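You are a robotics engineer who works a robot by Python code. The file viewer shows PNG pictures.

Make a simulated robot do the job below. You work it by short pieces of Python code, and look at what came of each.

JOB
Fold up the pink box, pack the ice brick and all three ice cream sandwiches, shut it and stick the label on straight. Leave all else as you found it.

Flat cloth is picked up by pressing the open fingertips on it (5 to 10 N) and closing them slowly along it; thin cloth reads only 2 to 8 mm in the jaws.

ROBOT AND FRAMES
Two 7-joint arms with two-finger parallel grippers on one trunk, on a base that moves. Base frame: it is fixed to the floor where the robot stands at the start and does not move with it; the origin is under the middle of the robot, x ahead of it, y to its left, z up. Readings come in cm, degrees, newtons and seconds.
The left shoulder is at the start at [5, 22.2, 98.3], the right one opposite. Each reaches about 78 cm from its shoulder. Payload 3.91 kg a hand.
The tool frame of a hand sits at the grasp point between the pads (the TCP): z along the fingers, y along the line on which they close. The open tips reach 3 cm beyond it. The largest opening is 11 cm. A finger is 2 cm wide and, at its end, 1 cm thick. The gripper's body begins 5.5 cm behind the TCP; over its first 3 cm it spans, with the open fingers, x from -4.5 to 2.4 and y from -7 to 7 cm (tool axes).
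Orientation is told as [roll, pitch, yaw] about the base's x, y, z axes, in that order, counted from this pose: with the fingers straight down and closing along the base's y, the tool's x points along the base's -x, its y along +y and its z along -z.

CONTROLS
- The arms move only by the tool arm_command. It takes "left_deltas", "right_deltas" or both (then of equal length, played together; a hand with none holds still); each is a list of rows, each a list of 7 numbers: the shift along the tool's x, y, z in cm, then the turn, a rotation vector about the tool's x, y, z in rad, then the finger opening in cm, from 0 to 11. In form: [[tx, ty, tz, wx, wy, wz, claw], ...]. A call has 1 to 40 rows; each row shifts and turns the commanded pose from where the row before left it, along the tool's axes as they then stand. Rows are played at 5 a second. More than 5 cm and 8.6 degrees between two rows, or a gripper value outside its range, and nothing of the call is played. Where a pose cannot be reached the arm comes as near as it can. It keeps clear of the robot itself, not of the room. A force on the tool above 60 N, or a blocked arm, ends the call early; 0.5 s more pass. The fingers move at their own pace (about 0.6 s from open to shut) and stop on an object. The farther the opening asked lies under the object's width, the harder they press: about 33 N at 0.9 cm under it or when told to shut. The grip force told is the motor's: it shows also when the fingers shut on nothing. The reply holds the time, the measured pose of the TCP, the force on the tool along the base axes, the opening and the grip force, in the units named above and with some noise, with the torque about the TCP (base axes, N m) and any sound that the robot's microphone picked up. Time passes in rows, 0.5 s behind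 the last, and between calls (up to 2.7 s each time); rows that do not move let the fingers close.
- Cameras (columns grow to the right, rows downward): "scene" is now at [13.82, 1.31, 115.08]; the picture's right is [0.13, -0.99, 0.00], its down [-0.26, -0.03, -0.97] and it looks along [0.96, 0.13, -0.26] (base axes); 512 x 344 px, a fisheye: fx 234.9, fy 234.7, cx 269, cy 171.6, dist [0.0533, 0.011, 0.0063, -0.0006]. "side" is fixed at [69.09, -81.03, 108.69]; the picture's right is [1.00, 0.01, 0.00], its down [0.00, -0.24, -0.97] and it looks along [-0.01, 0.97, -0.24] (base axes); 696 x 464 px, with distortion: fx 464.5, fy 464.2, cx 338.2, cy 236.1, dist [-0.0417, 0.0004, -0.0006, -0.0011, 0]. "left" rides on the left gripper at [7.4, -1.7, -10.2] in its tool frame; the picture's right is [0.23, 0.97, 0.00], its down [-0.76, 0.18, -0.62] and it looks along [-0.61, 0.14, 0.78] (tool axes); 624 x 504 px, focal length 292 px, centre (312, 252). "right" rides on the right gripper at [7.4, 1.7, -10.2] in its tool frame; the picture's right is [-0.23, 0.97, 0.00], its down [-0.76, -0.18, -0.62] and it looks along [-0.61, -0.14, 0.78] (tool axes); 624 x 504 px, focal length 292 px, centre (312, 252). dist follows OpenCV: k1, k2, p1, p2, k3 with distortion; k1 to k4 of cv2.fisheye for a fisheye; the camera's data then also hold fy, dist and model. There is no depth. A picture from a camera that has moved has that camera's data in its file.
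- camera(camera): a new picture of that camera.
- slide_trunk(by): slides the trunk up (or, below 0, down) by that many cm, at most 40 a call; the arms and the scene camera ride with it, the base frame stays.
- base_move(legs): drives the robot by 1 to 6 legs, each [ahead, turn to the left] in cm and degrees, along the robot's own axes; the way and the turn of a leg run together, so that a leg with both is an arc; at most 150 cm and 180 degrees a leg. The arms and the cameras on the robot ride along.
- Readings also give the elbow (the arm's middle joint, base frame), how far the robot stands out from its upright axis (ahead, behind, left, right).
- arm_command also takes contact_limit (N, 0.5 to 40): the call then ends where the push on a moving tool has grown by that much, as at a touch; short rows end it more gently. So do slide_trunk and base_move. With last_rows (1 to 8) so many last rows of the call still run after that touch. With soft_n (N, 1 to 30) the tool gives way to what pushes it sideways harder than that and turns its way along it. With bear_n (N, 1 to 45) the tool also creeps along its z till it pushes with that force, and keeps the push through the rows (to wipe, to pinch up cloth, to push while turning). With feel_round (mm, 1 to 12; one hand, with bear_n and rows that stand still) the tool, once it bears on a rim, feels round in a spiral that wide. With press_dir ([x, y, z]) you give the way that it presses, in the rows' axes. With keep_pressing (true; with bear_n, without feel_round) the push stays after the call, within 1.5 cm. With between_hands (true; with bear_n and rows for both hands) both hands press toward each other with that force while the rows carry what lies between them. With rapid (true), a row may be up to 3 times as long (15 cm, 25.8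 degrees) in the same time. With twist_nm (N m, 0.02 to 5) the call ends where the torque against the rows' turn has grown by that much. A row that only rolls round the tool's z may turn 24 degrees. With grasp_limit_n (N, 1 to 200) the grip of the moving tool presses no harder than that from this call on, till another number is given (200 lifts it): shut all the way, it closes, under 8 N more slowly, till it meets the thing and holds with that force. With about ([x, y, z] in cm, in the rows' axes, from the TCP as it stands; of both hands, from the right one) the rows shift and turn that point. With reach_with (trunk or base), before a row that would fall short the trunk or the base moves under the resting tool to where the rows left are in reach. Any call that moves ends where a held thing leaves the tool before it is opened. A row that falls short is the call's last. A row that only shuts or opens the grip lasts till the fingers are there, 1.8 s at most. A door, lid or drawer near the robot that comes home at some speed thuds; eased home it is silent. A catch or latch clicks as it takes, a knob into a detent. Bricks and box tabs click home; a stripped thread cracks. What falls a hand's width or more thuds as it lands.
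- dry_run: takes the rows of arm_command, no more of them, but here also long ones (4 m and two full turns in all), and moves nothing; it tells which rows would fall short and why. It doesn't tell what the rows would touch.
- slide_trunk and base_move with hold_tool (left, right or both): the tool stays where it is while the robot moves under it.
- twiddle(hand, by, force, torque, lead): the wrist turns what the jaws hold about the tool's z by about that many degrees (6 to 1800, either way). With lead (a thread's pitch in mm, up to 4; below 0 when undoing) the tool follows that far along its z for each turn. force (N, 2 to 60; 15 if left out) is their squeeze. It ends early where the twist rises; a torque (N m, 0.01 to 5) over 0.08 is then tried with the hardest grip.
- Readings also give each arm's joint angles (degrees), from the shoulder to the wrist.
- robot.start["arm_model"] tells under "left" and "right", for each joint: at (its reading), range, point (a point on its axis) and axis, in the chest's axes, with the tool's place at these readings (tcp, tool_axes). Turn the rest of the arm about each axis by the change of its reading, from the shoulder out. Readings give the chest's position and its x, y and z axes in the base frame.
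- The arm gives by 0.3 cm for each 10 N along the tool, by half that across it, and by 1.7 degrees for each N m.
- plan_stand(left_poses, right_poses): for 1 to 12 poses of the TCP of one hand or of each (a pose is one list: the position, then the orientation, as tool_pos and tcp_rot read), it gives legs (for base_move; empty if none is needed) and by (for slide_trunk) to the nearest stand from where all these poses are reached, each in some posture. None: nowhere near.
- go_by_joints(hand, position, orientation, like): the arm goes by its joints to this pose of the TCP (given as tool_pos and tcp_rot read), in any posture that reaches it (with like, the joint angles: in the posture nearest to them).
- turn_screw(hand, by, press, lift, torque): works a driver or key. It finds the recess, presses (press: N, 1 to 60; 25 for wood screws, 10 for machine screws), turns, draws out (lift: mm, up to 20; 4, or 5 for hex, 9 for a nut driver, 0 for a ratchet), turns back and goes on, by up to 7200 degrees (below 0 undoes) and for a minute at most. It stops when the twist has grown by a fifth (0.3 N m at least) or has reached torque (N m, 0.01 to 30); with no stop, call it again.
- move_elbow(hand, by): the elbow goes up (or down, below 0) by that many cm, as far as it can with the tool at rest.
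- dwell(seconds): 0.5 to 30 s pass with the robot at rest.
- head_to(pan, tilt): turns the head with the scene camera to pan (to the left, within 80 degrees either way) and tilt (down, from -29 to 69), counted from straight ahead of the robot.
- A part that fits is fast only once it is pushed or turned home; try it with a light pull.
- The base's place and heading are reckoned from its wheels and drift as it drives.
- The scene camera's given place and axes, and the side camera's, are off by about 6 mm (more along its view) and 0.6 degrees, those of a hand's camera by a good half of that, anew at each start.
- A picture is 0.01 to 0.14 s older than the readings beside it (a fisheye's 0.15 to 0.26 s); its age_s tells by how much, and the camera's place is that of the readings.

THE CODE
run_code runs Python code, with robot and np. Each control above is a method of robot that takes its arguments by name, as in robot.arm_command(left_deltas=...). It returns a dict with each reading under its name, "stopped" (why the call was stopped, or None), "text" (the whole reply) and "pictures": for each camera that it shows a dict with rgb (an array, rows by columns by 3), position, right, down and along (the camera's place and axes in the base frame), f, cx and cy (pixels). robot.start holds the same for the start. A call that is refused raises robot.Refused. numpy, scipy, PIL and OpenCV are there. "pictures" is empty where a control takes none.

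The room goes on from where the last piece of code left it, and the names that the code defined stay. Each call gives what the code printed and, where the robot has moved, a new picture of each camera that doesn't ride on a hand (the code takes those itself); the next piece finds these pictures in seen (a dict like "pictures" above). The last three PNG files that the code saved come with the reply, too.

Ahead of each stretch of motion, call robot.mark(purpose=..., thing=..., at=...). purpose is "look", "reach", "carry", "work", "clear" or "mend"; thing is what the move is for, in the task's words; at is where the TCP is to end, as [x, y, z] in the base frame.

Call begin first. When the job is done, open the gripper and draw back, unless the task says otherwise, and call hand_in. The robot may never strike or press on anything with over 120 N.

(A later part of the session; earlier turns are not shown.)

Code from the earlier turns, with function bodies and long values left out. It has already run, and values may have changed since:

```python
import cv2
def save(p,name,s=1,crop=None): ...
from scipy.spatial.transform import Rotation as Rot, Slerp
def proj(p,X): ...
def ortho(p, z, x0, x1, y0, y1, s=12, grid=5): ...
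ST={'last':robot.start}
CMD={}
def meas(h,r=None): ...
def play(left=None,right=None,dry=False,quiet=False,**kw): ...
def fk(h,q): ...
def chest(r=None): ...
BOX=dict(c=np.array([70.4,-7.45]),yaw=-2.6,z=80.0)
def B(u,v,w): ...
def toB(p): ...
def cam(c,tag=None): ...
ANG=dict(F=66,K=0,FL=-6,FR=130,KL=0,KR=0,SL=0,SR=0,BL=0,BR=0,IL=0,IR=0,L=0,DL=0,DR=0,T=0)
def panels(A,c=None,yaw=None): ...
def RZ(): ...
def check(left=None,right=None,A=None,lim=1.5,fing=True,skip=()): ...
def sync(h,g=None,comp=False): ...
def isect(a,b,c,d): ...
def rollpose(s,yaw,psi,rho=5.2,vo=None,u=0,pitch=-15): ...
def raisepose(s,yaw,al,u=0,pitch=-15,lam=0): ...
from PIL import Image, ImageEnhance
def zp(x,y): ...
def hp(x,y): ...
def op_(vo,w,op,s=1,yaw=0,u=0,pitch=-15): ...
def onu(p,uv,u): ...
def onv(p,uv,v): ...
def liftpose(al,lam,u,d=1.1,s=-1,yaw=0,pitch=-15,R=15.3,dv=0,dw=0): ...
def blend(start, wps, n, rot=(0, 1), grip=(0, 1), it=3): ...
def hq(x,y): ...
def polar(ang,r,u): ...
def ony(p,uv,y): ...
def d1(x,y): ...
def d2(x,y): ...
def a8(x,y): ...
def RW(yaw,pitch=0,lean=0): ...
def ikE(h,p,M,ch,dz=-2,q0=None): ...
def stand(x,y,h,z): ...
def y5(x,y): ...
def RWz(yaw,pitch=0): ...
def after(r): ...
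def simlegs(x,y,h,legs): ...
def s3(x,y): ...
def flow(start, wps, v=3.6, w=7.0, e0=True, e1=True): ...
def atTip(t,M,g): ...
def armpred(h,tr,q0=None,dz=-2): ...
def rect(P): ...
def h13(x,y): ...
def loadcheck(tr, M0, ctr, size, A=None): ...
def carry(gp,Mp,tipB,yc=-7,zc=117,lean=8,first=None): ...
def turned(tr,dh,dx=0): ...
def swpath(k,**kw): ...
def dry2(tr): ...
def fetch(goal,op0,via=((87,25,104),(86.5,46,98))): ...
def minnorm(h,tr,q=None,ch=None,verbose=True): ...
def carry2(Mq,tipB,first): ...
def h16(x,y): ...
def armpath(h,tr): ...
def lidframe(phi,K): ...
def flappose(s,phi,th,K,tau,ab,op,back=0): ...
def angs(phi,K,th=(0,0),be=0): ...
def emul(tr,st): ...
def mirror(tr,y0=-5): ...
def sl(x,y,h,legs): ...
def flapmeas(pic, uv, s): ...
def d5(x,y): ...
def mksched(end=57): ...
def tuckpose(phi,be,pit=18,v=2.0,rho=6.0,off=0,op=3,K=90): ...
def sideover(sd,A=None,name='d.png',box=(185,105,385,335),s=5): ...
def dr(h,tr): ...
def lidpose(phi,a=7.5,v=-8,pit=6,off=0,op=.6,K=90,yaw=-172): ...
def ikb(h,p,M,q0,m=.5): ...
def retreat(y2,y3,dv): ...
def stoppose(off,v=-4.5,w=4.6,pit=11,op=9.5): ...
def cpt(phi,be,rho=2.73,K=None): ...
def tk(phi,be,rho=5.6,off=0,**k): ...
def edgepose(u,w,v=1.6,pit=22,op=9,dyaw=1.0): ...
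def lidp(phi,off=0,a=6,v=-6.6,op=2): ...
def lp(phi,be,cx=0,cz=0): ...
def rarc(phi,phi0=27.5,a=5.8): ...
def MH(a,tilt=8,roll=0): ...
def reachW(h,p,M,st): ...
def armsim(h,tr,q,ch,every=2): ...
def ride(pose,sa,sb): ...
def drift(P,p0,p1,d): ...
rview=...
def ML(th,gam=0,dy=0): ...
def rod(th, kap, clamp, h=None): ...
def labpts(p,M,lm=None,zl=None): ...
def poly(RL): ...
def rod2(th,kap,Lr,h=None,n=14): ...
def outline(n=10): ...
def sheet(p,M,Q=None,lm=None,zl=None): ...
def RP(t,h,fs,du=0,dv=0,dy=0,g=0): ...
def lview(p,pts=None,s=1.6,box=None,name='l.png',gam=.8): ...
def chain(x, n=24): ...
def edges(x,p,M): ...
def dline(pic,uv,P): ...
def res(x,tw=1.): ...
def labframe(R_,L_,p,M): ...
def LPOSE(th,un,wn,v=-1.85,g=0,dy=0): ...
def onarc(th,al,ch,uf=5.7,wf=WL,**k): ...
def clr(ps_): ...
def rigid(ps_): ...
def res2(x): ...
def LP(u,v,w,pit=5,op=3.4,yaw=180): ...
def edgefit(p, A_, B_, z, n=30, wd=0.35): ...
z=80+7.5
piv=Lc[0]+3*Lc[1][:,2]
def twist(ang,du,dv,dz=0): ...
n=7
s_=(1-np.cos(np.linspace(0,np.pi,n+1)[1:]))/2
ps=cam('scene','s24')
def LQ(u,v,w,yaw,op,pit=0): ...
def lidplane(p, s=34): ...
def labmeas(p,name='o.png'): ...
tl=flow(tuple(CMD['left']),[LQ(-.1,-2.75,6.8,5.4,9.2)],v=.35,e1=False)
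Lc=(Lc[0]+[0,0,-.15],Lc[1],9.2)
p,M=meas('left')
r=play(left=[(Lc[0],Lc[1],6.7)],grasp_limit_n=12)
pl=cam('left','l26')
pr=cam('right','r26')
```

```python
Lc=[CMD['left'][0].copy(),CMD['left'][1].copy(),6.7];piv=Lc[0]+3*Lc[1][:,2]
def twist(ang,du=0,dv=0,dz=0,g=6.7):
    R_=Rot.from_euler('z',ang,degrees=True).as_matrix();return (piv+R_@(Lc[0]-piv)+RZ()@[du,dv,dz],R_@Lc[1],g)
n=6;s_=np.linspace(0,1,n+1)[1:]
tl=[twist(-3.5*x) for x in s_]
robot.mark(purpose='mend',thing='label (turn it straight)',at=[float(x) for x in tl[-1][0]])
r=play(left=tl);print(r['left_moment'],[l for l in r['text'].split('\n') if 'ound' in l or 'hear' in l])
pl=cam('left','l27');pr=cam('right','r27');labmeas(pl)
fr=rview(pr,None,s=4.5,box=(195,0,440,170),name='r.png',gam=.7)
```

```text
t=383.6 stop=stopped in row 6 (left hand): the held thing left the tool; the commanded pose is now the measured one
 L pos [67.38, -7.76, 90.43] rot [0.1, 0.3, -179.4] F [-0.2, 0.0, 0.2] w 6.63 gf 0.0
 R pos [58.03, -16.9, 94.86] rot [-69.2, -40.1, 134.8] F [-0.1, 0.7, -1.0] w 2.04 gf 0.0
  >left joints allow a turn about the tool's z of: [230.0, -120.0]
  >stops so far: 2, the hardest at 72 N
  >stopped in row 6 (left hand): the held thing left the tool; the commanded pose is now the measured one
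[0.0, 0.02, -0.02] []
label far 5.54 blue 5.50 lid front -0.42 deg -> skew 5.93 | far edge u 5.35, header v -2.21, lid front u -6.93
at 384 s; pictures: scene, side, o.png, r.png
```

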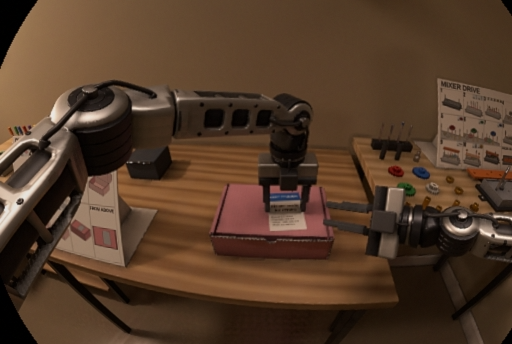

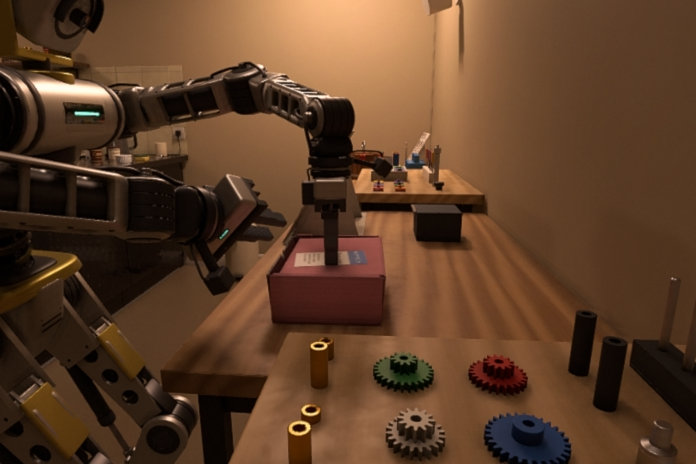

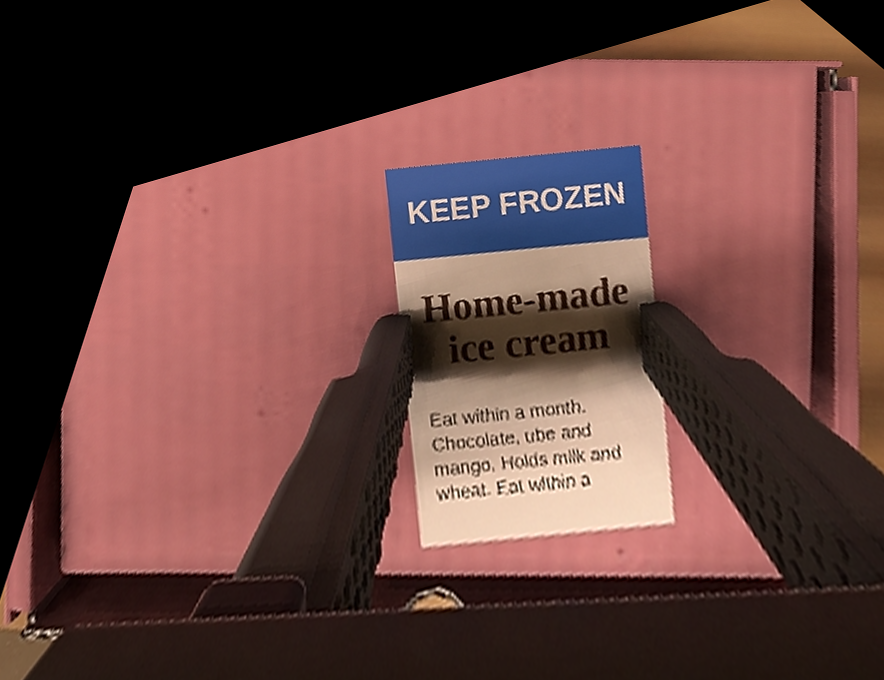

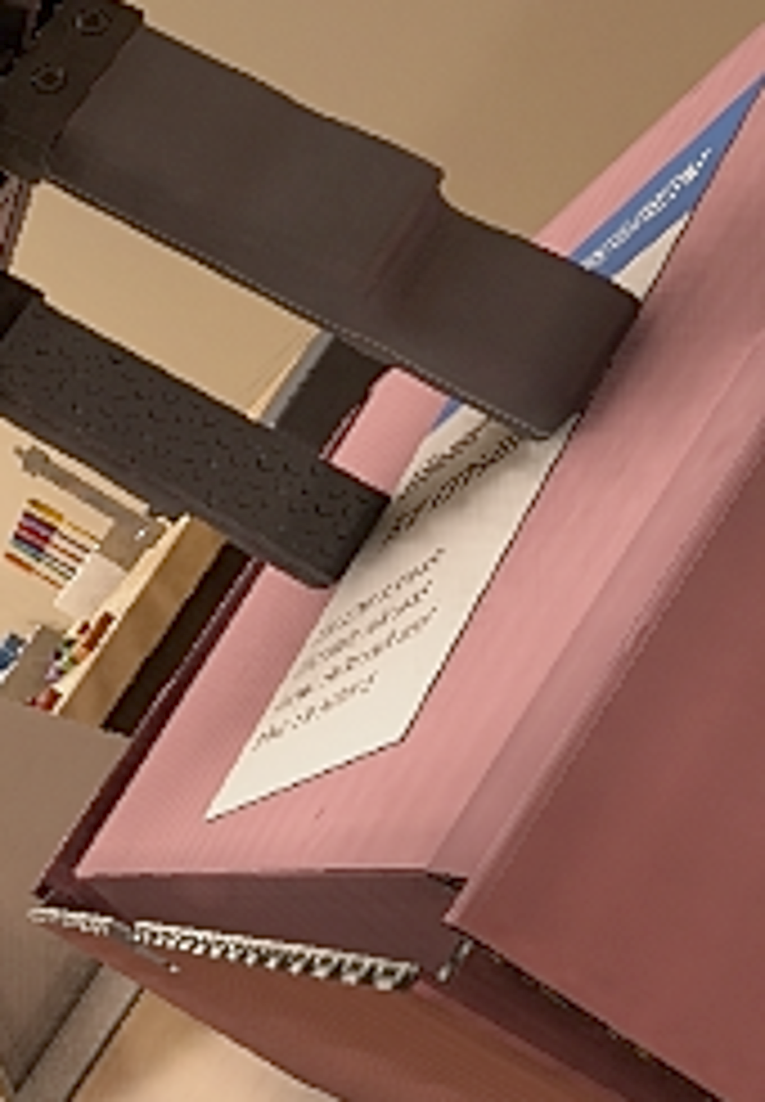

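```python
BOX['yaw']+=-.42;BOX['c']=np.array([67.52,-4.97])
pl=cam('left','l28');labmeas(pl)
im,us,vs=lidplane(pl)
f=im.astype(float);wh=(f[...,1]>f[...,0]*.8)&(f[...,1]>120)&(us[:,None]<-2)&(us[:,None]>-6.8)
rw=np.argmin(abs(us+4.6));cc=np.nonzero(wh[rw-3:rw+4].any(0))[0];print('edges at u=-4.6',vs[cc.min()],vs[cc.max()]);vm=.5*(vs[cc.min()]+vs[cc.max()])
cl=np.argmin(abs(vs-vm));print('near edge u',us[np.nonzero(wh[:,cl])[0].max()])
Lc=CMD['left'];sync('left',6.65);Lc=CMD['left']
NEAR=(-4.75,-3.25)
tl=flow(tuple(Lc),[(Lc[0]+[-.2,0,.9],Lc[1],7.2),LQ(-3.3,-3.1,8.6,5,9.2),LQ(*NEAR,8.0,5.9,9.2)],v=1.0,w=4)
Rc=CMD['right'];tr=flow(tuple(Rc),[(Rc[0]-4.5*Rc[1][:,2]+[0,0,-.6],Rc[1],2)],v=1.3)
check(left=tl,right=tr,lim=1.0,fing=False);print(len(tl),len(tr));rr=play(left=tl,right=tr,dry=True)
```

```text
label far 5.97 blue 5.93 lid front 0.01 deg -> skew 5.94 | far edge u 5.37, header v -2.16, lid front u -6.91
edges at u=-4.6 0.6911764705882355 -6.8088235294117645
near edge u -5.6911764705882355
near: {}
9 6
every row is in reach
at 384 s; pictures: scene, side, o.png
```

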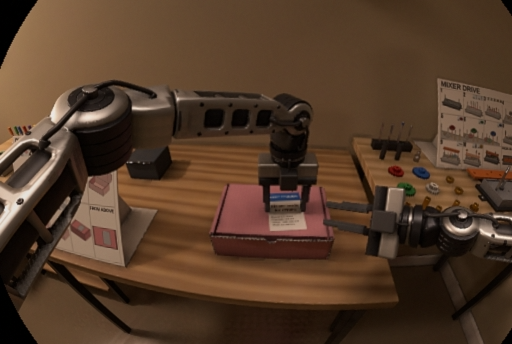

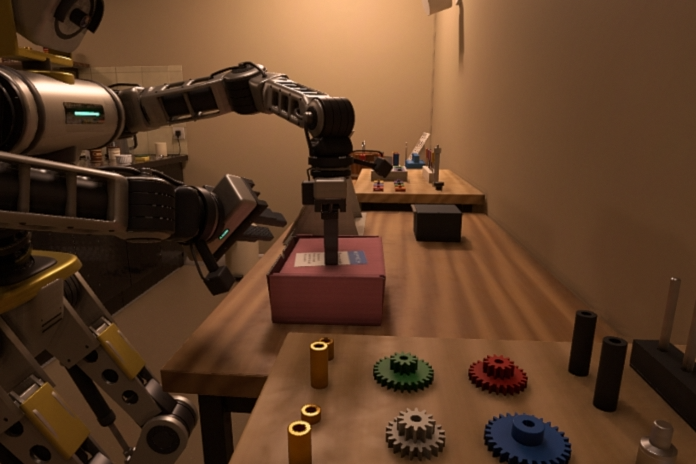

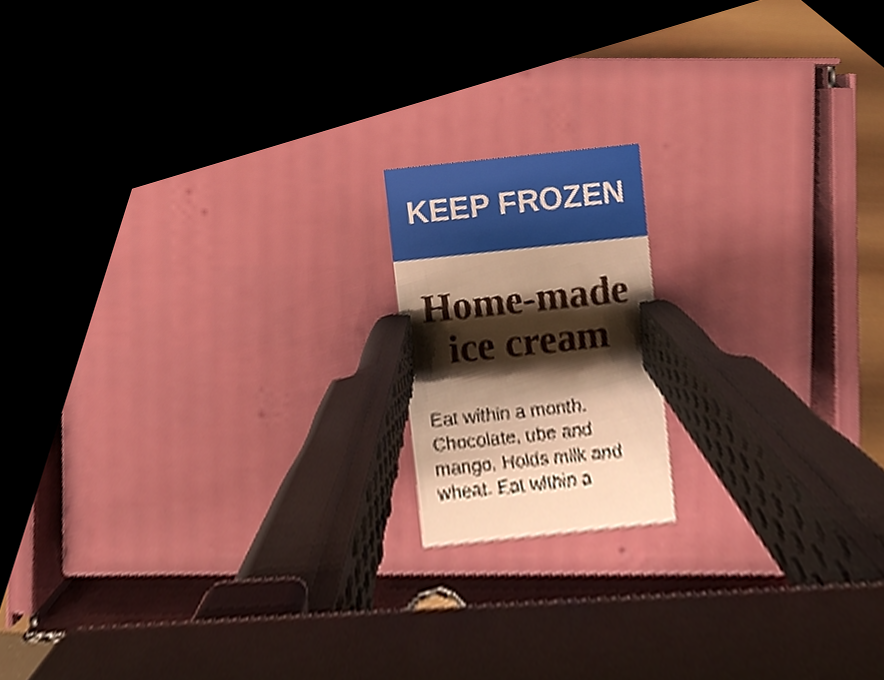

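```python
NEAR=(-4.85,-3.3)
tl=flow(tuple(Lc),[(Lc[0]+[-.2,0,.9],Lc[1],7.2),LQ(-3.3,-3.1,8.6,5,9.2),LQ(*NEAR,7.9,5.9,9.2)],v=1.0,w=4)
robot.mark(purpose='mend',thing='label (peel its near end)',at=[float(x) for x in LQ(*NEAR,7.3,5.9,9.2)[0]])
r=play(left=tl,right=tr,quiet=True,grasp_limit_n=200)
tl=flow(tuple(CMD['left']),[LQ(*NEAR,6.7,5.9,9.2)],v=.3,e0=False,e1=False)
r=play(left=tl,contact_limit=4,quiet=True);p,M=meas('left');print('tip',toB(p+3*M[:,2]).round(2),r['left_force'],r['left_moment'],r['stopped'])
Lc=CMD['left'];Lc=(Lc[0]+[0,0,-.15],Lc[1],9.2)
r=play(left=[Lc,(Lc[0],Lc[1],6.9)],grasp_limit_n=10);p,M=meas('left');print('tip',toB(p+3*M[:,2]).round(2),r['left_moment'])
pl=cam('left','l29');pr=cam('right','r29')
fl=lview(pl,None);fr=rview(pr,None,s=4.5,box=(195,30,440,220),name='r.png',gam=.7)
```

```text
tip [-4.8  -3.31  7.21] [-0.7, -0.2, -0.4] [0.01, 0.01, -0.02] stopped in row 5 (left hand): the force on the tool changed by as much as was asked; the commanded pose now lies on the row's line, as far along as the tool got
t=388.7 stop=None
 L pos [62.63, -8.07, 90.2] rot [0.2, -0.2, -176.5] F [-1.2, -0.5, 3.3] w 7.59 gf 9.4
 R pos [55.71, -20.71, 95.41] rot [-69.2, -40.1, 134.8] F [-0.5, 0.7, 0.9] w 2.04 gf 0.1
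  >left joints allow a turn about the tool's z of: [240.0, -120.0]
  >stops so far: 2, the hardest at 72 N
tip [-4.77 -3.31  7.2 ] [0.04, 0.01, 0.01]
at 389 s; pictures: scene, side, l.png, r.png
```

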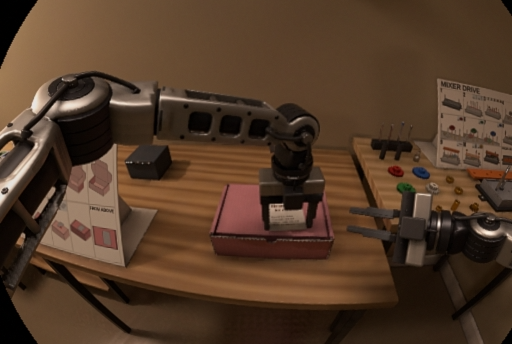

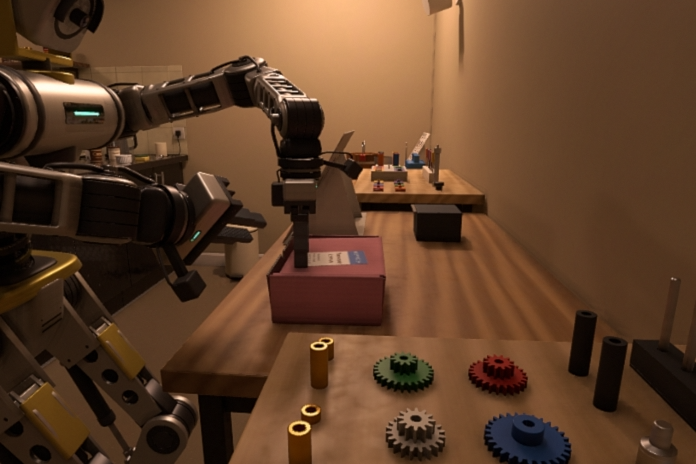

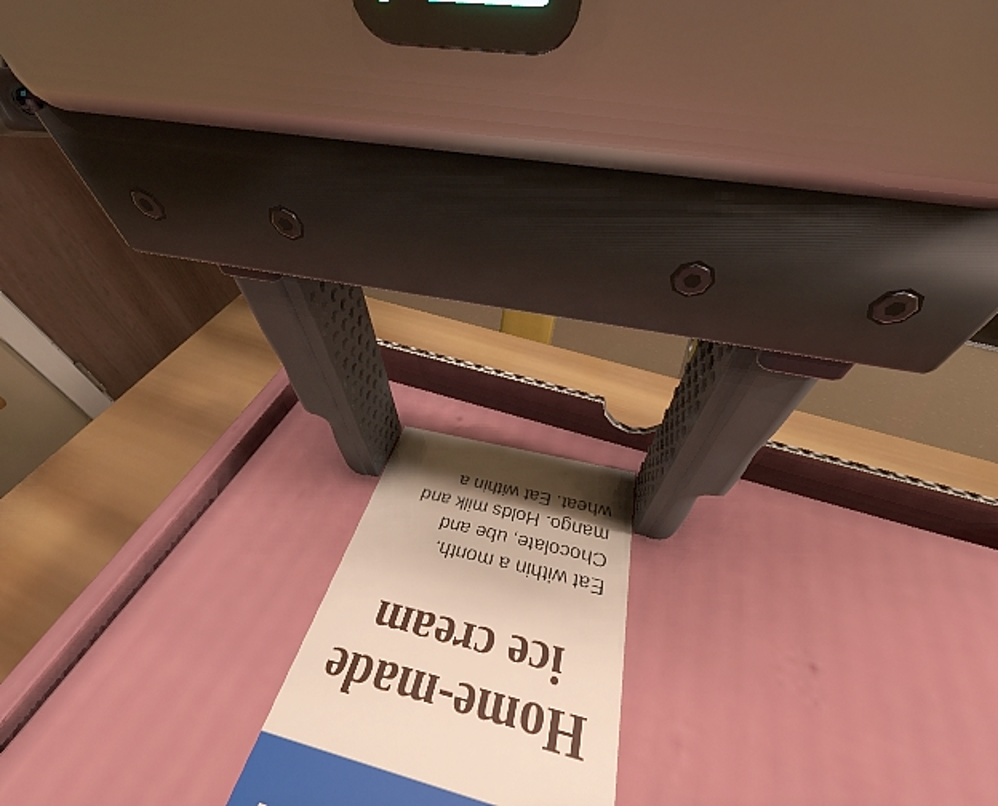

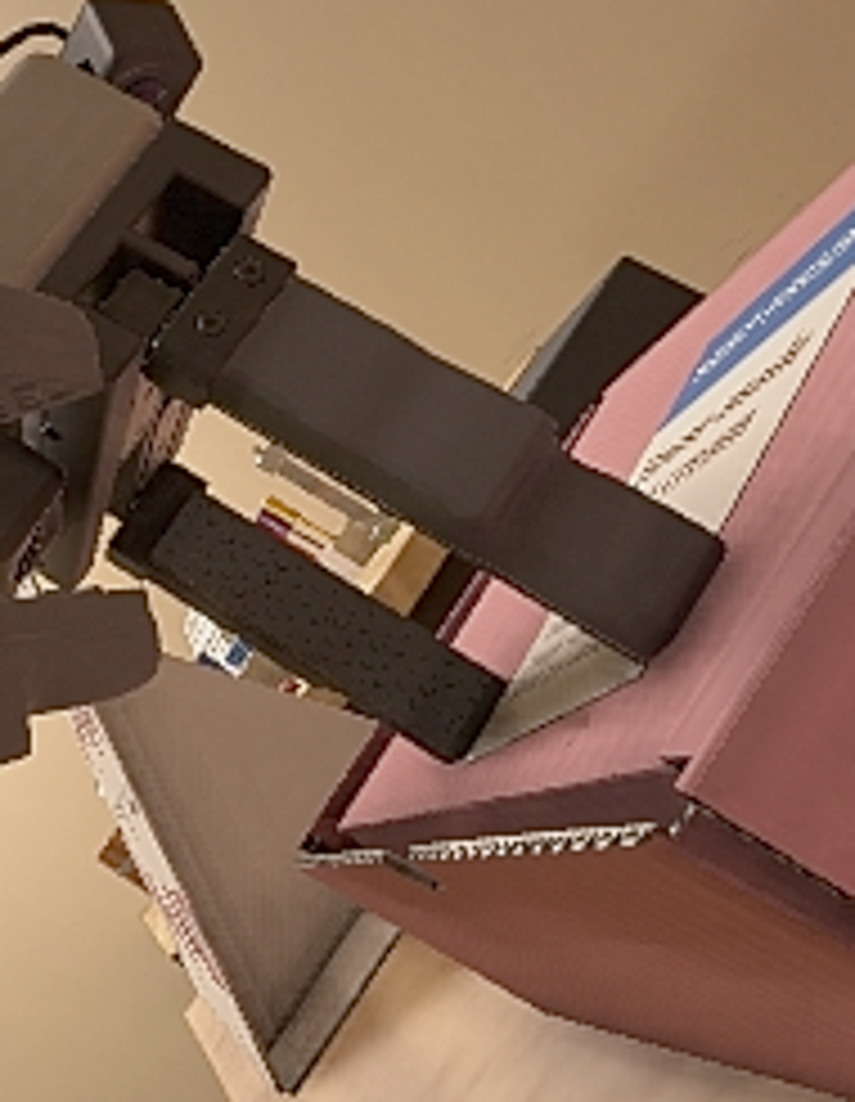

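```python
Lc=[CMD['left'][0].copy(),CMD['left'][1].copy(),6.9]
tl=[(Lc[0]+[0,0,dz],Lc[1],6.9) for dz in np.linspace(.1,.65,6)]
robot.mark(purpose='mend',thing='label (peel its near end)',at=[float(x) for x in tl[-1][0]])
r=play(left=tl);p,M=meas('left');print('tip',toB(p+3*M[:,2]).round(2),r['left_moment'])
pl=cam('left','l30');pr=cam('right','r30')
fl=lview(pl,None);fr=rview(pr,None,s=4.5,box=(195,30,440,220),name='r.png',gam=.7)
```

```text
t=390.1 stop=stopped in row 5 (left hand): the held thing left the tool; the commanded pose is now the measured one
 L pos [62.73, -8.08, 90.4] rot [0.1, -0.4, -176.4] F [0.0, 0.3, -0.2] w 6.98 gf 0.1
 R pos [55.73, -20.71, 95.42] rot [-69.2, -40.1, 134.8] F [0.0, 0.3, 0.1] w 2.04 gf 0.0
  >left joints allow a turn about the tool's z of: [240.0, -120.0]
  >stops so far: 2, the hardest at 72 N
  >stopped in row 5 (left hand): the held thing left the tool; the commanded pose is now the measured one
tip [-4.68 -3.31  7.4 ] [-0.03, 0.02, 0.02]
at 390 s; pictures: scene, side, l.png, r.png
```

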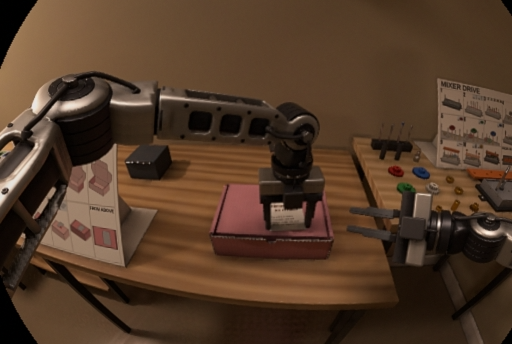

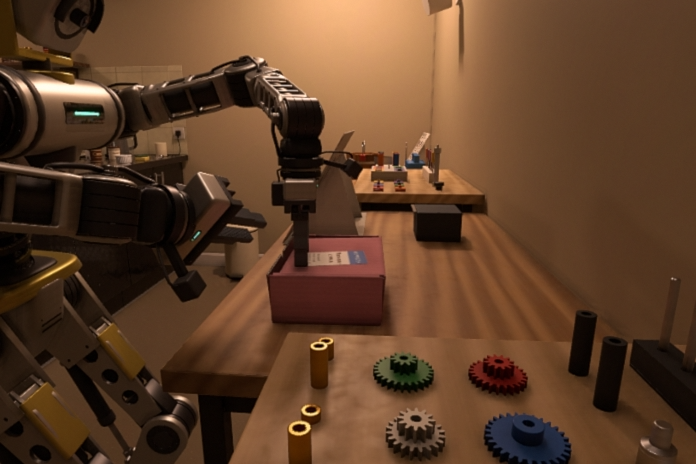

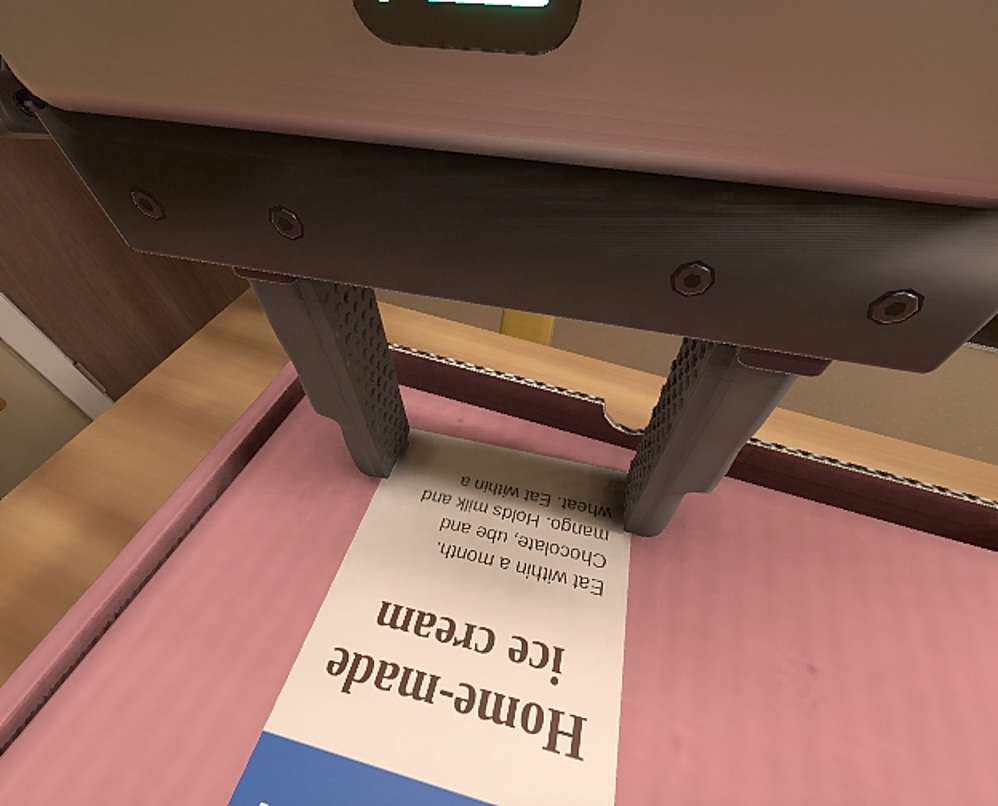

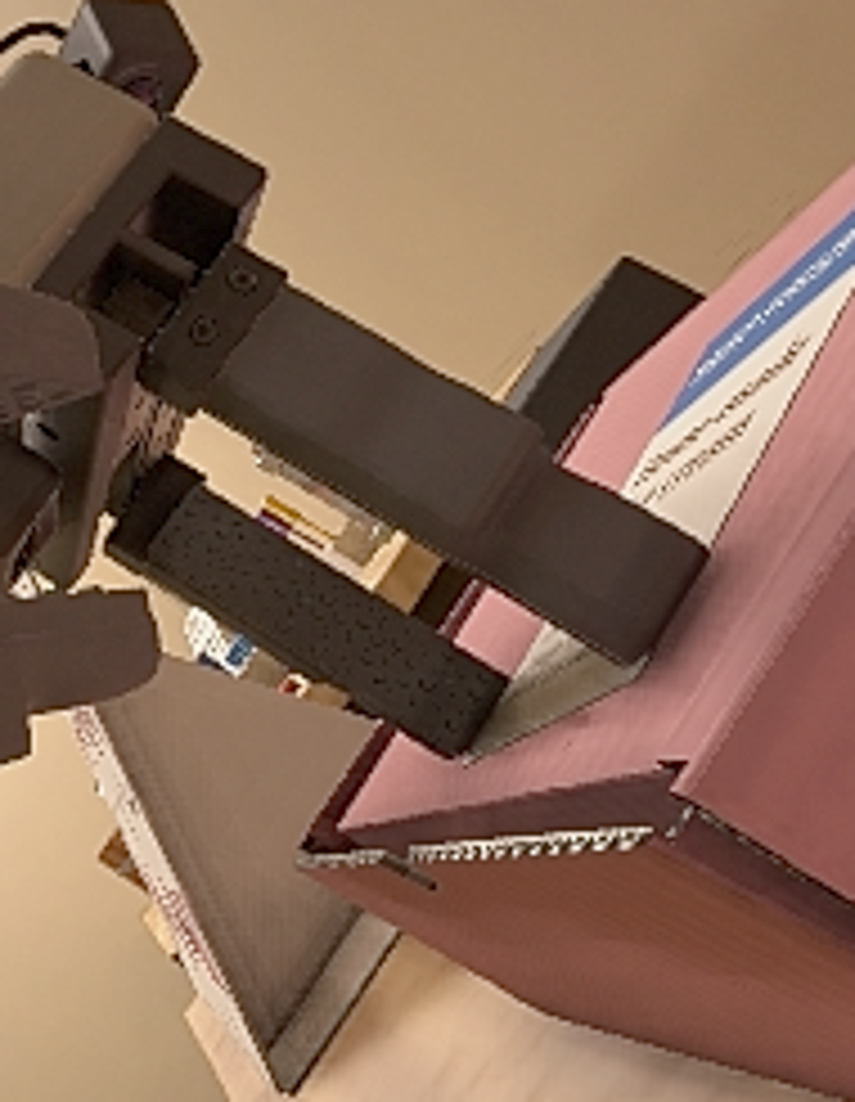

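```python
sync('left',7.0)
Lc=CMD['left'];Rc=CMD['right']
def BR(v,w,op=.5,lean=12,u=-4.6):
    M=RZ()@Rot.from_euler('x',-lean,degrees=True).as_matrix()@RW(180,8);return atTip(B(u,v,w),M,op)
tl=flow(tuple(Lc),[(Lc[0]+[0,.3,1.3],Lc[1],7),BR(5,11,3,5),BR(13.8,9.6,.8,10),BR(15,5.5),BR(14.6,1.8)],v=3.0)
RT=LQ(-4.85,-2.9,8.8,5.9,9.2)
c1,A1=chest();q0=np.array(ST['last']['right_joint angles'],float)
res_=ikE('right',RT[0],RT[1],(c1,A1),dz=6,q0=[108,28,-115,100,-70,65,58]);qT=res_[1];print(q0,res_)
Ms=[];Ps=[]
for s in np.linspace(0,1,6)[1:]:
    a,Bm,pts=fk('right',q0+s*(qT-q0));Ms.append(A1@Bm);Ps.append(A1@(a+3*Bm[:,2])+c1);print(toB(Ps[-1]).round(1))
T0=toB(Rc[0]+3*Rc[1][:,2]);print(T0)
tips=[(-9.3,-12,15),(-8.2,-10,15),(-7,-7.6,14.3),(-5.7,-4.8,12.3)]
tr=flow(tuple(Rc),[atTip(B(*t),M,g_) for t,M,g_ in zip(tips,Ms[:4],(3,4.5,6.5,8.5))]+[RT],v=3,w=7.5)
tr=[tuple(Rc)]*3+tr
print(len(tl),len(tr));check(left=tl,right=tr,lim=1.5)
armsim('right',tr,q0,chest(),every=4);armpath('left',tl)
rr=play(left=tl,right=tr,dry=True)
```

```text
[ 65.7  84.6 -87.8 131.  -22.4   8.8  45.5] (np.float64(0.0), array([ 103.,   17., -107.,   88.,  -77.,   78.,   65.]), array([ 50., -33., 117.]), 36.9)
[-10.8  -7.7  13.9]
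[-12.   -3.5  11.7]
[-11.8  -1.7   9. ]
[-9.4 -1.8  7.3]
[-4.9 -2.9  8.7]
[ -9.64 -13.74  14.57]
12 21
near: {'left fing-L': (0.9, 0), 'left fing-SL': (1.2, 20), 'left fing-FL': (1.3, 20)}
0 [ 65.  84. -87. 130. -21.  10.  44.] [ 27. -56. 109.] card 67.3 box 26.5 err 0.2
4 [ 67.  82. -87. 127. -24.  16.  46.] [ 28. -56. 108.] card 67.2 box 26.1 err 0.3
8 [ 77.  68. -87. 109. -35.  46.  48.] [ 35. -53. 108.] card 64.3 box 25.0 err 0.4
12 [ 89.  49. -91.  95. -49.  66.  50.] [ 43. -47. 110.] card 56.1 box 24.2 err 0.4
16 [ 99.  30. -99.  89. -65.  75.  57.] [ 49. -39. 115.] card 44.4 box 25.0 err 0.1
20 [ 103.   17. -107.   88.  -77.   78.   65.] [ 50. -33. 116.] card 36.9 box 23.6 err 0.1
arm: card 14.2 lid 17.7 elbow z [117. 120. 119. 115.]
every row is in reach
at 390 s; pictures: scene, side
```

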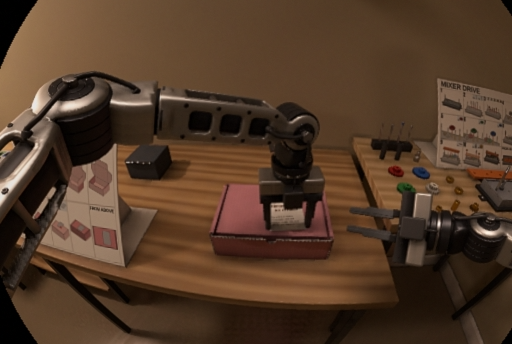

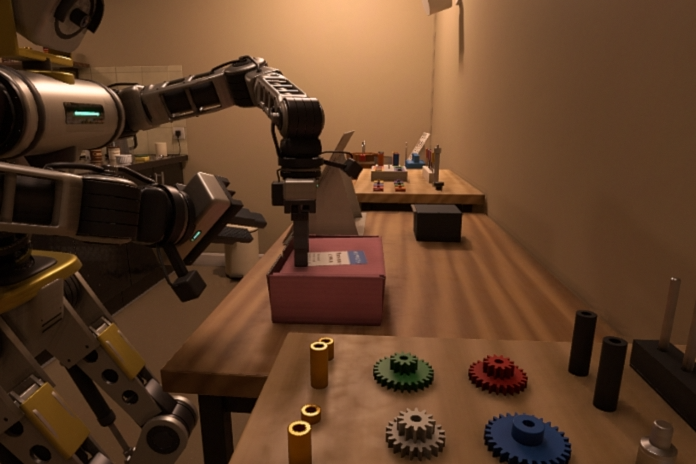

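```python
robot.mark(purpose='mend',thing='label (brace the box, push the label straight)',at=[float(x) for x in RT[0]])
r=play(left=tl,right=tr,grasp_limit_n=200);print(r['right_joint angles'])
pl=cam('left','l31');pr=cam('right','r31')
fl=lview(pl,[panels(ANG)['SL']]);fr=lview(pr,[panels(ANG)['L']],name='r.png')
for h in('left','right'):
    p,M=meas(h);print(h,toB(p+3*M[:,2]).round(2))
save(lidplane(pr)[0],'o.png',1)
```

```text
t=394.8 stop=None
 L pos [62.89, 10.35, 84.6] rot [12.2, 7.6, 179.2] F [-0.6, -0.1, 0.9] w 0.40 gf 0.0
 R pos [62.71, -7.67, 91.85] rot [0.4, 0.2, -176.6] F [0.8, 0.6, 1.0] w 9.16 gf 0.0
  >left joints allow a turn about the tool's z of: [220.0, -120.0]
  >right joints allow a turn about the tool's z of: [110.0, -230.0]
  >stops so far: 2, the hardest at 72 N
[103.8, 16.8, -107.2, 88.0, -76.2, 78.0, 65.2]
left [-4.84 14.5   1.69]
right [-4.68 -2.91  8.85]
at 395 s; pictures: scene, side, l.png, r.png, o.png
```

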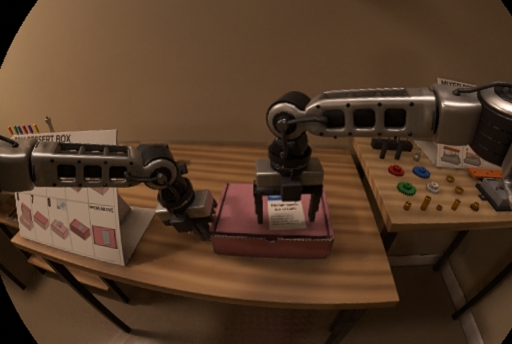

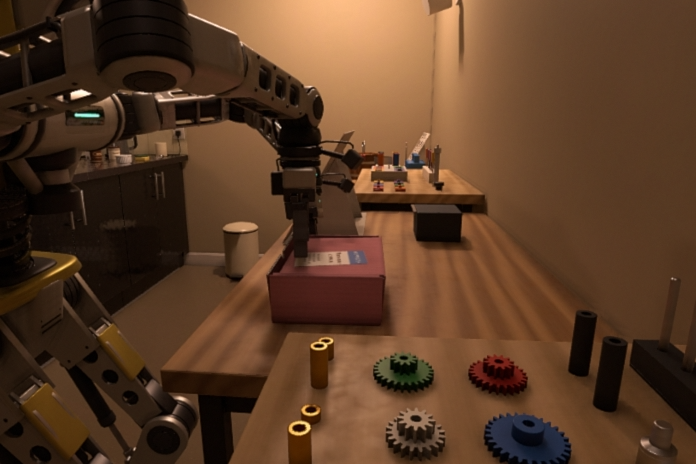

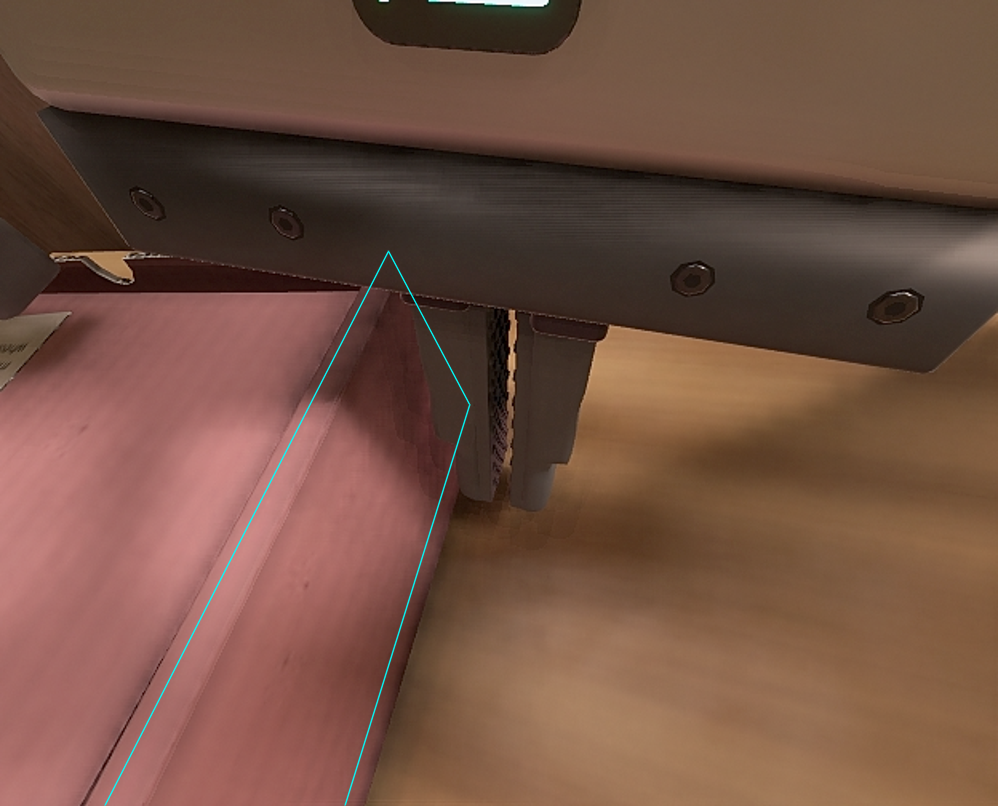

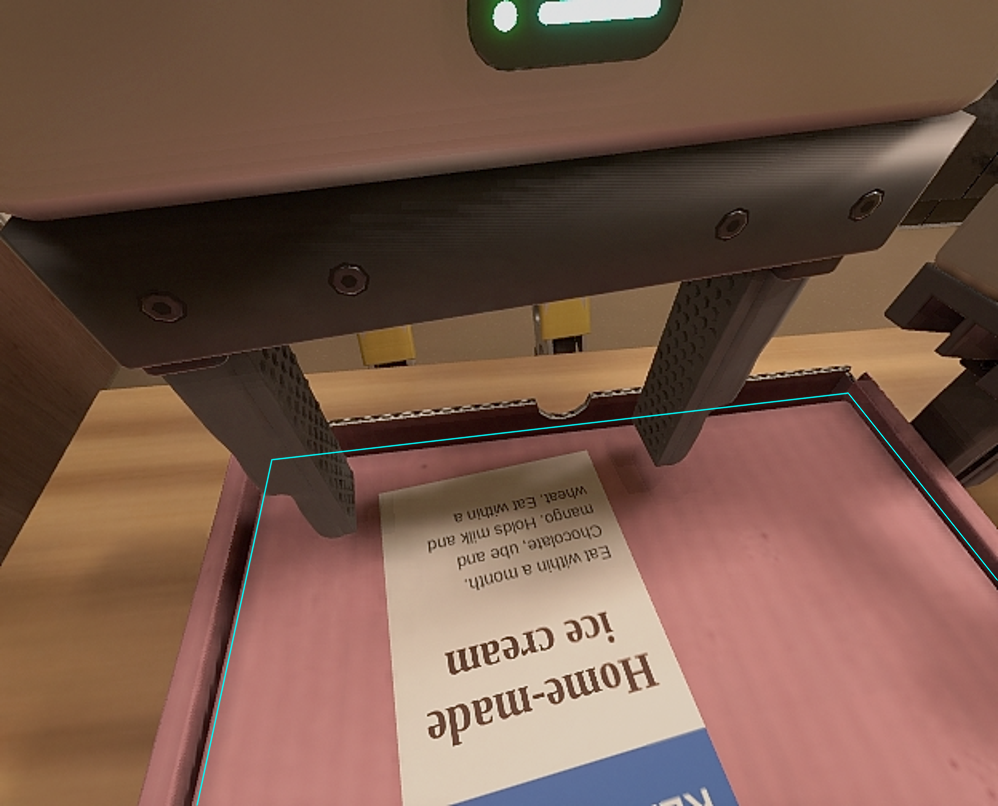

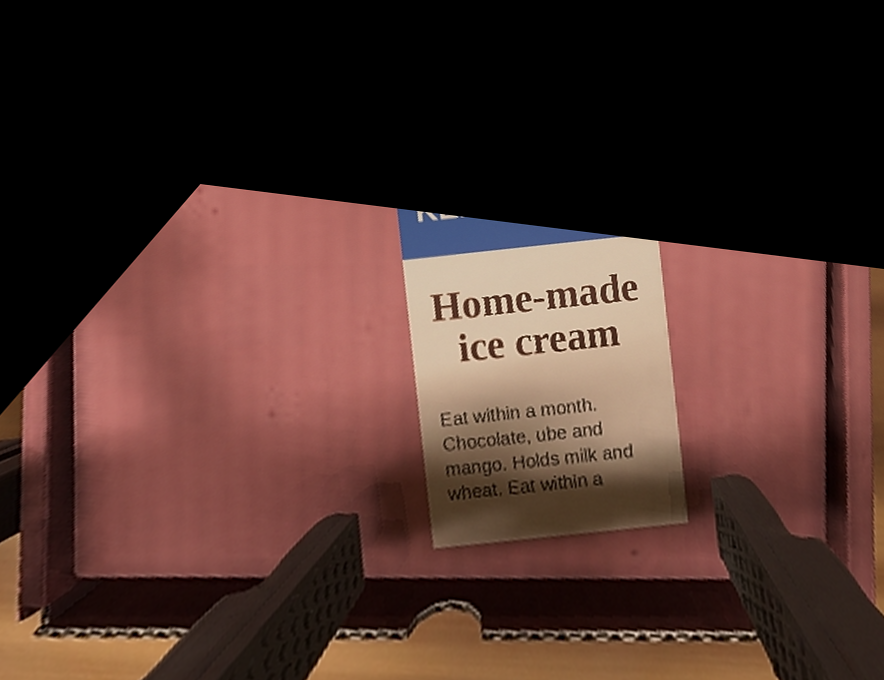

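```python
Lc=CMD['left']
tl=[(Lc[0]+RZ()@[0,-d,0],Lc[1],.5) for d in np.arange(.25,1.3,.25)]
Rc=CMD['right'];tr=[(LQ(-4.85,-3.15,w_,5.9,9.2)) for w_ in np.linspace(8.6,7.8,len(tl))]
r=play(left=tl,right=tr,contact_limit=2,quiet=True)
for h in('left','right'):
    p,M=meas(h);print(h,toB(p+3*M[:,2]).round(2),r[h+'_force'],r['stopped'])
tr=flow(tuple(CMD['right']),[LQ(-4.85,-3.15,6.7,5.9,9.2)],v=.3,e0=False,e1=False)
r=play(right=tr,contact_limit=4,quiet=True);p,M=meas('right');print('tip',toB(p+3*M[:,2]).round(2),r['right_force'],r['right_moment'],r['stopped'])
Rc=CMD['right'];Rc=(Rc[0]+[0,0,-.4],Rc[1],9.2)
r=play(right=[Rc,Rc]);p,M=meas('right');print('tip',toB(p+3*M[:,2]).round(2),r['right_moment'])
pr=cam('right','r32');save(lidplane(pr)[0],'o.png',1)
```

```text
left [-4.9  13.34  1.69] [0.5, 0.1, -0.5] stopped in row 5 (left hand): the force on the tool changed by as much as was asked; the commanded pose now lies on the row's line, as far along as the tool got
right [-4.87 -3.09  7.89] [-0.2, 0.3, -0.3] stopped in row 5 (left hand): the force on the tool changed by as much as was asked; the commanded pose now lies on the row's line, as far along as the tool got
tip [-4.77 -3.13  7.32] [-0.9, 0.3, -0.4] [0.05, 0.01, -0.03] stopped in row 4 (right hand): the force on the tool changed by as much as was asked; the commanded pose now lies on the row's line, as far along as the tool got
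t=398.5 stop=None
 L pos [62.74, 9.22, 84.65] rot [12.1, 7.7, 179.2] F [0.3, 0.5, -1.1] w 0.40 gf 0.0
 R pos [62.61, -7.9, 90.3] rot [0.1, 0.4, -176.5] F [-1.8, -2.2, 8.1] w 9.16 gf 0.0
  >right joints allow a turn about the tool's z of: [110.0, -230.0]
  >stops so far: 2, the hardest at 72 N
tip [-4.77 -3.13  7.3 ] [-0.04, -0.03, -0.01]
at 399 s; pictures: scene, side, o.png
```

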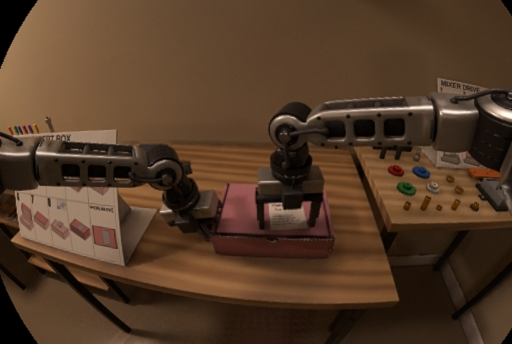

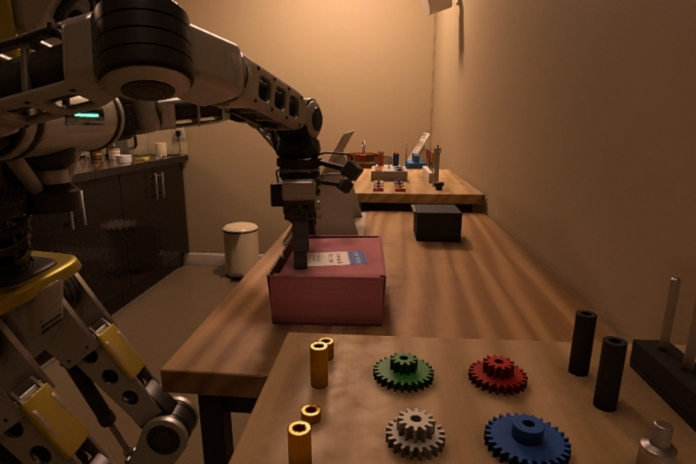

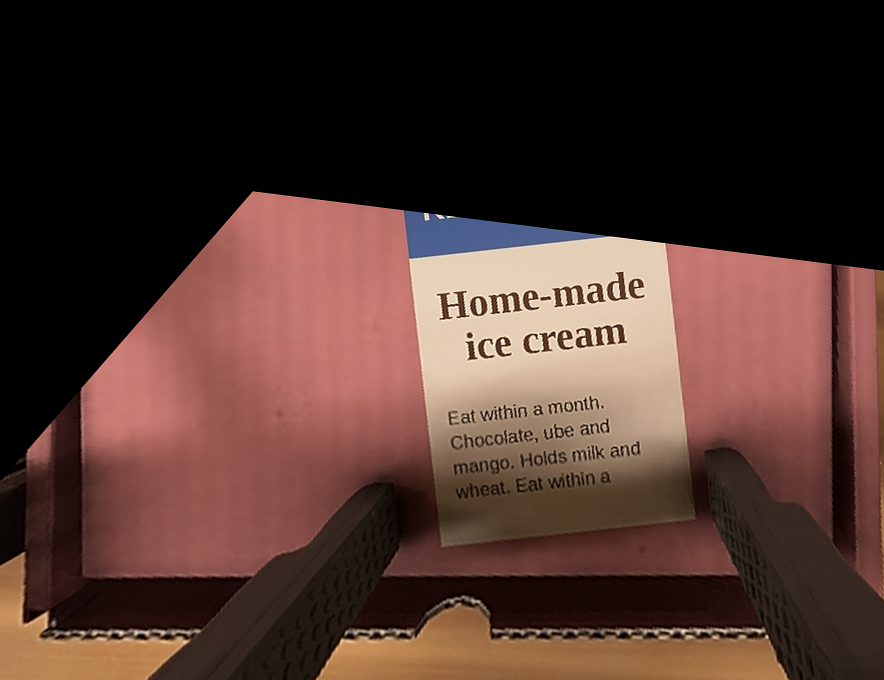

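```python
def skewR(p,name='o.png'):
    im,us,vs=lidplane(p);f=cv2.GaussianBlur(im.astype(np.float32),(0,0),1.0);save(im,name,1)
    def rl(x,y):
        k=np.ones(len(x),bool)
        for _ in range(5): c=np.polyfit(x[k],y[k],1);r_=np.abs(y-np.polyval(c,x));k=r_<max(.03,2*np.median(r_[k]))
        return c
    ratio=f[...,1]/(f[...,0]+1);rws=np.nonzero((us<1.8)&(us>-2.6))[0];out=[]
    for lo,hi,sg in((-1.5,4.5,1),(-9,-3.5,-1)):
        cols=np.nonzero((vs>lo)&(vs<hi))[0];gq=sg*np.gradient(ratio,axis=1)[rws][:,cols];out.append(rl(us[rws],vs[cols][gq.argmax(1)]))
    cols=np.nonzero((vs<.5)&(vs>-7))[0];rw=np.nonzero((us<-6.4)&(us>-8))[0];gq=-np.gradient(f[...,0],axis=0)[rw][:,cols];cf=rl(vs[cols],us[rw][gq.argmax(0)])
    cols=np.nonzero((vs<-9.8)&(vs>-12))[0];gq=-np.gradient(f[...,0],axis=1)[rws][:,cols];ce=rl(us[rws],vs[cols][gq.argmax(1)])
    a=np.degrees(np.arctan(.5*(out[0][0]+out[1][0])));b=-np.degrees(np.arctan(cf[0]));vc=.5*(out[0][1]+out[1][1])
    print('label %.2f lid %.2f skew %.2f | centre v %.2f, from the lid edge %.2f'%(a,b,a-b,vc,vc-ce[1]));return a-b
skewR(pr)
R0_=[CMD['right'][0].copy(),CMD['right'][1].copy(),9.2];L0_=[CMD['left'][0].copy(),CMD['left'][1].copy(),.5]
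dv=RZ()@np.array([-.05,1,0]);DONE=[0.]
def pushto(d,dz=0):
    ds=np.linspace(DONE[0],d,max(2,int(np.ceil((d-DONE[0])/.25)))+1)[1:];DONE[0]=d
    r=play(right=[(R0_[0]+x*dv+[0,0,dz],R0_[1],9.2) for x in ds],quiet=True)
    for h in('left','right'):
        p,M=meas(h);print(h,toB(p+3*M[:,2]).round(2),r[h+'_force'],r[h+'_moment'],r[h+'_gripper_width'],r[h+'_tcp_rot'])
    print(r['stopped'],[l for l in r['text'].split('\n')[18:] if not l.startswith(('left j','right j','trunk','robot','stands','chest','head','stops'))])
    pr=cam('right');skewR(pr);return pr
robot.mark(purpose='mend',thing='label (push it straight)',at=[float(x) for x in R0_[0]+1.5*dv])
pr=pushto(1.5,-.1)
```

```text
label 6.37 lid 0.23 skew 6.14 | centre v -3.09, from the lid edge 8.36
left [-4.72 13.81  1.83] [-0.1, 6.2, 2.4] [0.14, -0.02, 0.0] 0.31 [11.6, 7.8, 179.3]
right [-4.84 -2.29  7.23] [-1.0, -13.2, 10.7] [-0.01, -0.03, 0.06] 9.21 [0.3, 0.4, -176.8]
None []
label 6.02 lid -0.13 skew 6.15 | centre v -2.65, from the lid edge 8.39
at 400 s; pictures: scene, side, o.png
```

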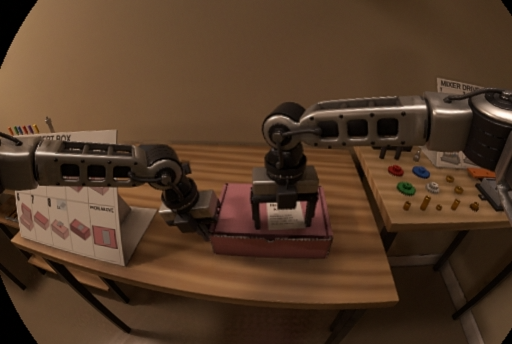

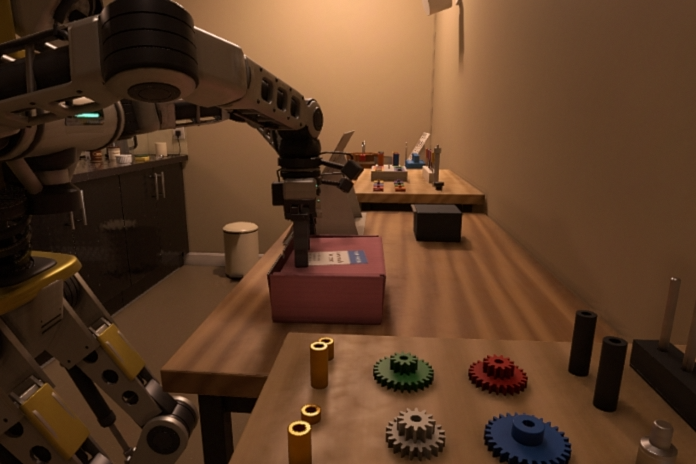

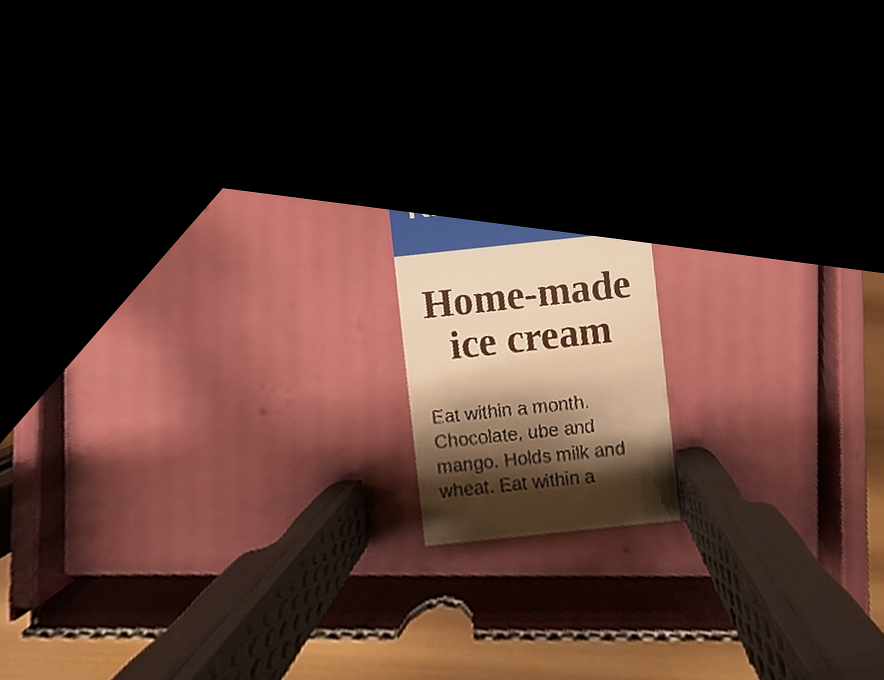

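```python
pr=pushto(2.6,-.15)
```

```text
left [-4.93 13.96  1.85] [-0.5, 8.2, 2.4] [0.2, -0.03, 0.02] 0.3 [11.5, 7.8, 179.4]
right [-4.92 -0.87  7.16] [-0.8, -6.3, 11.6] [-0.13, -0.09, 0.01] 9.14 [0.5, 0.6, -176.7]
None []
label -4.58 lid 0.39 skew -4.98 | centre v -2.69, from the lid edge 8.08
at 401 s; pictures: scene, side, o.png
```

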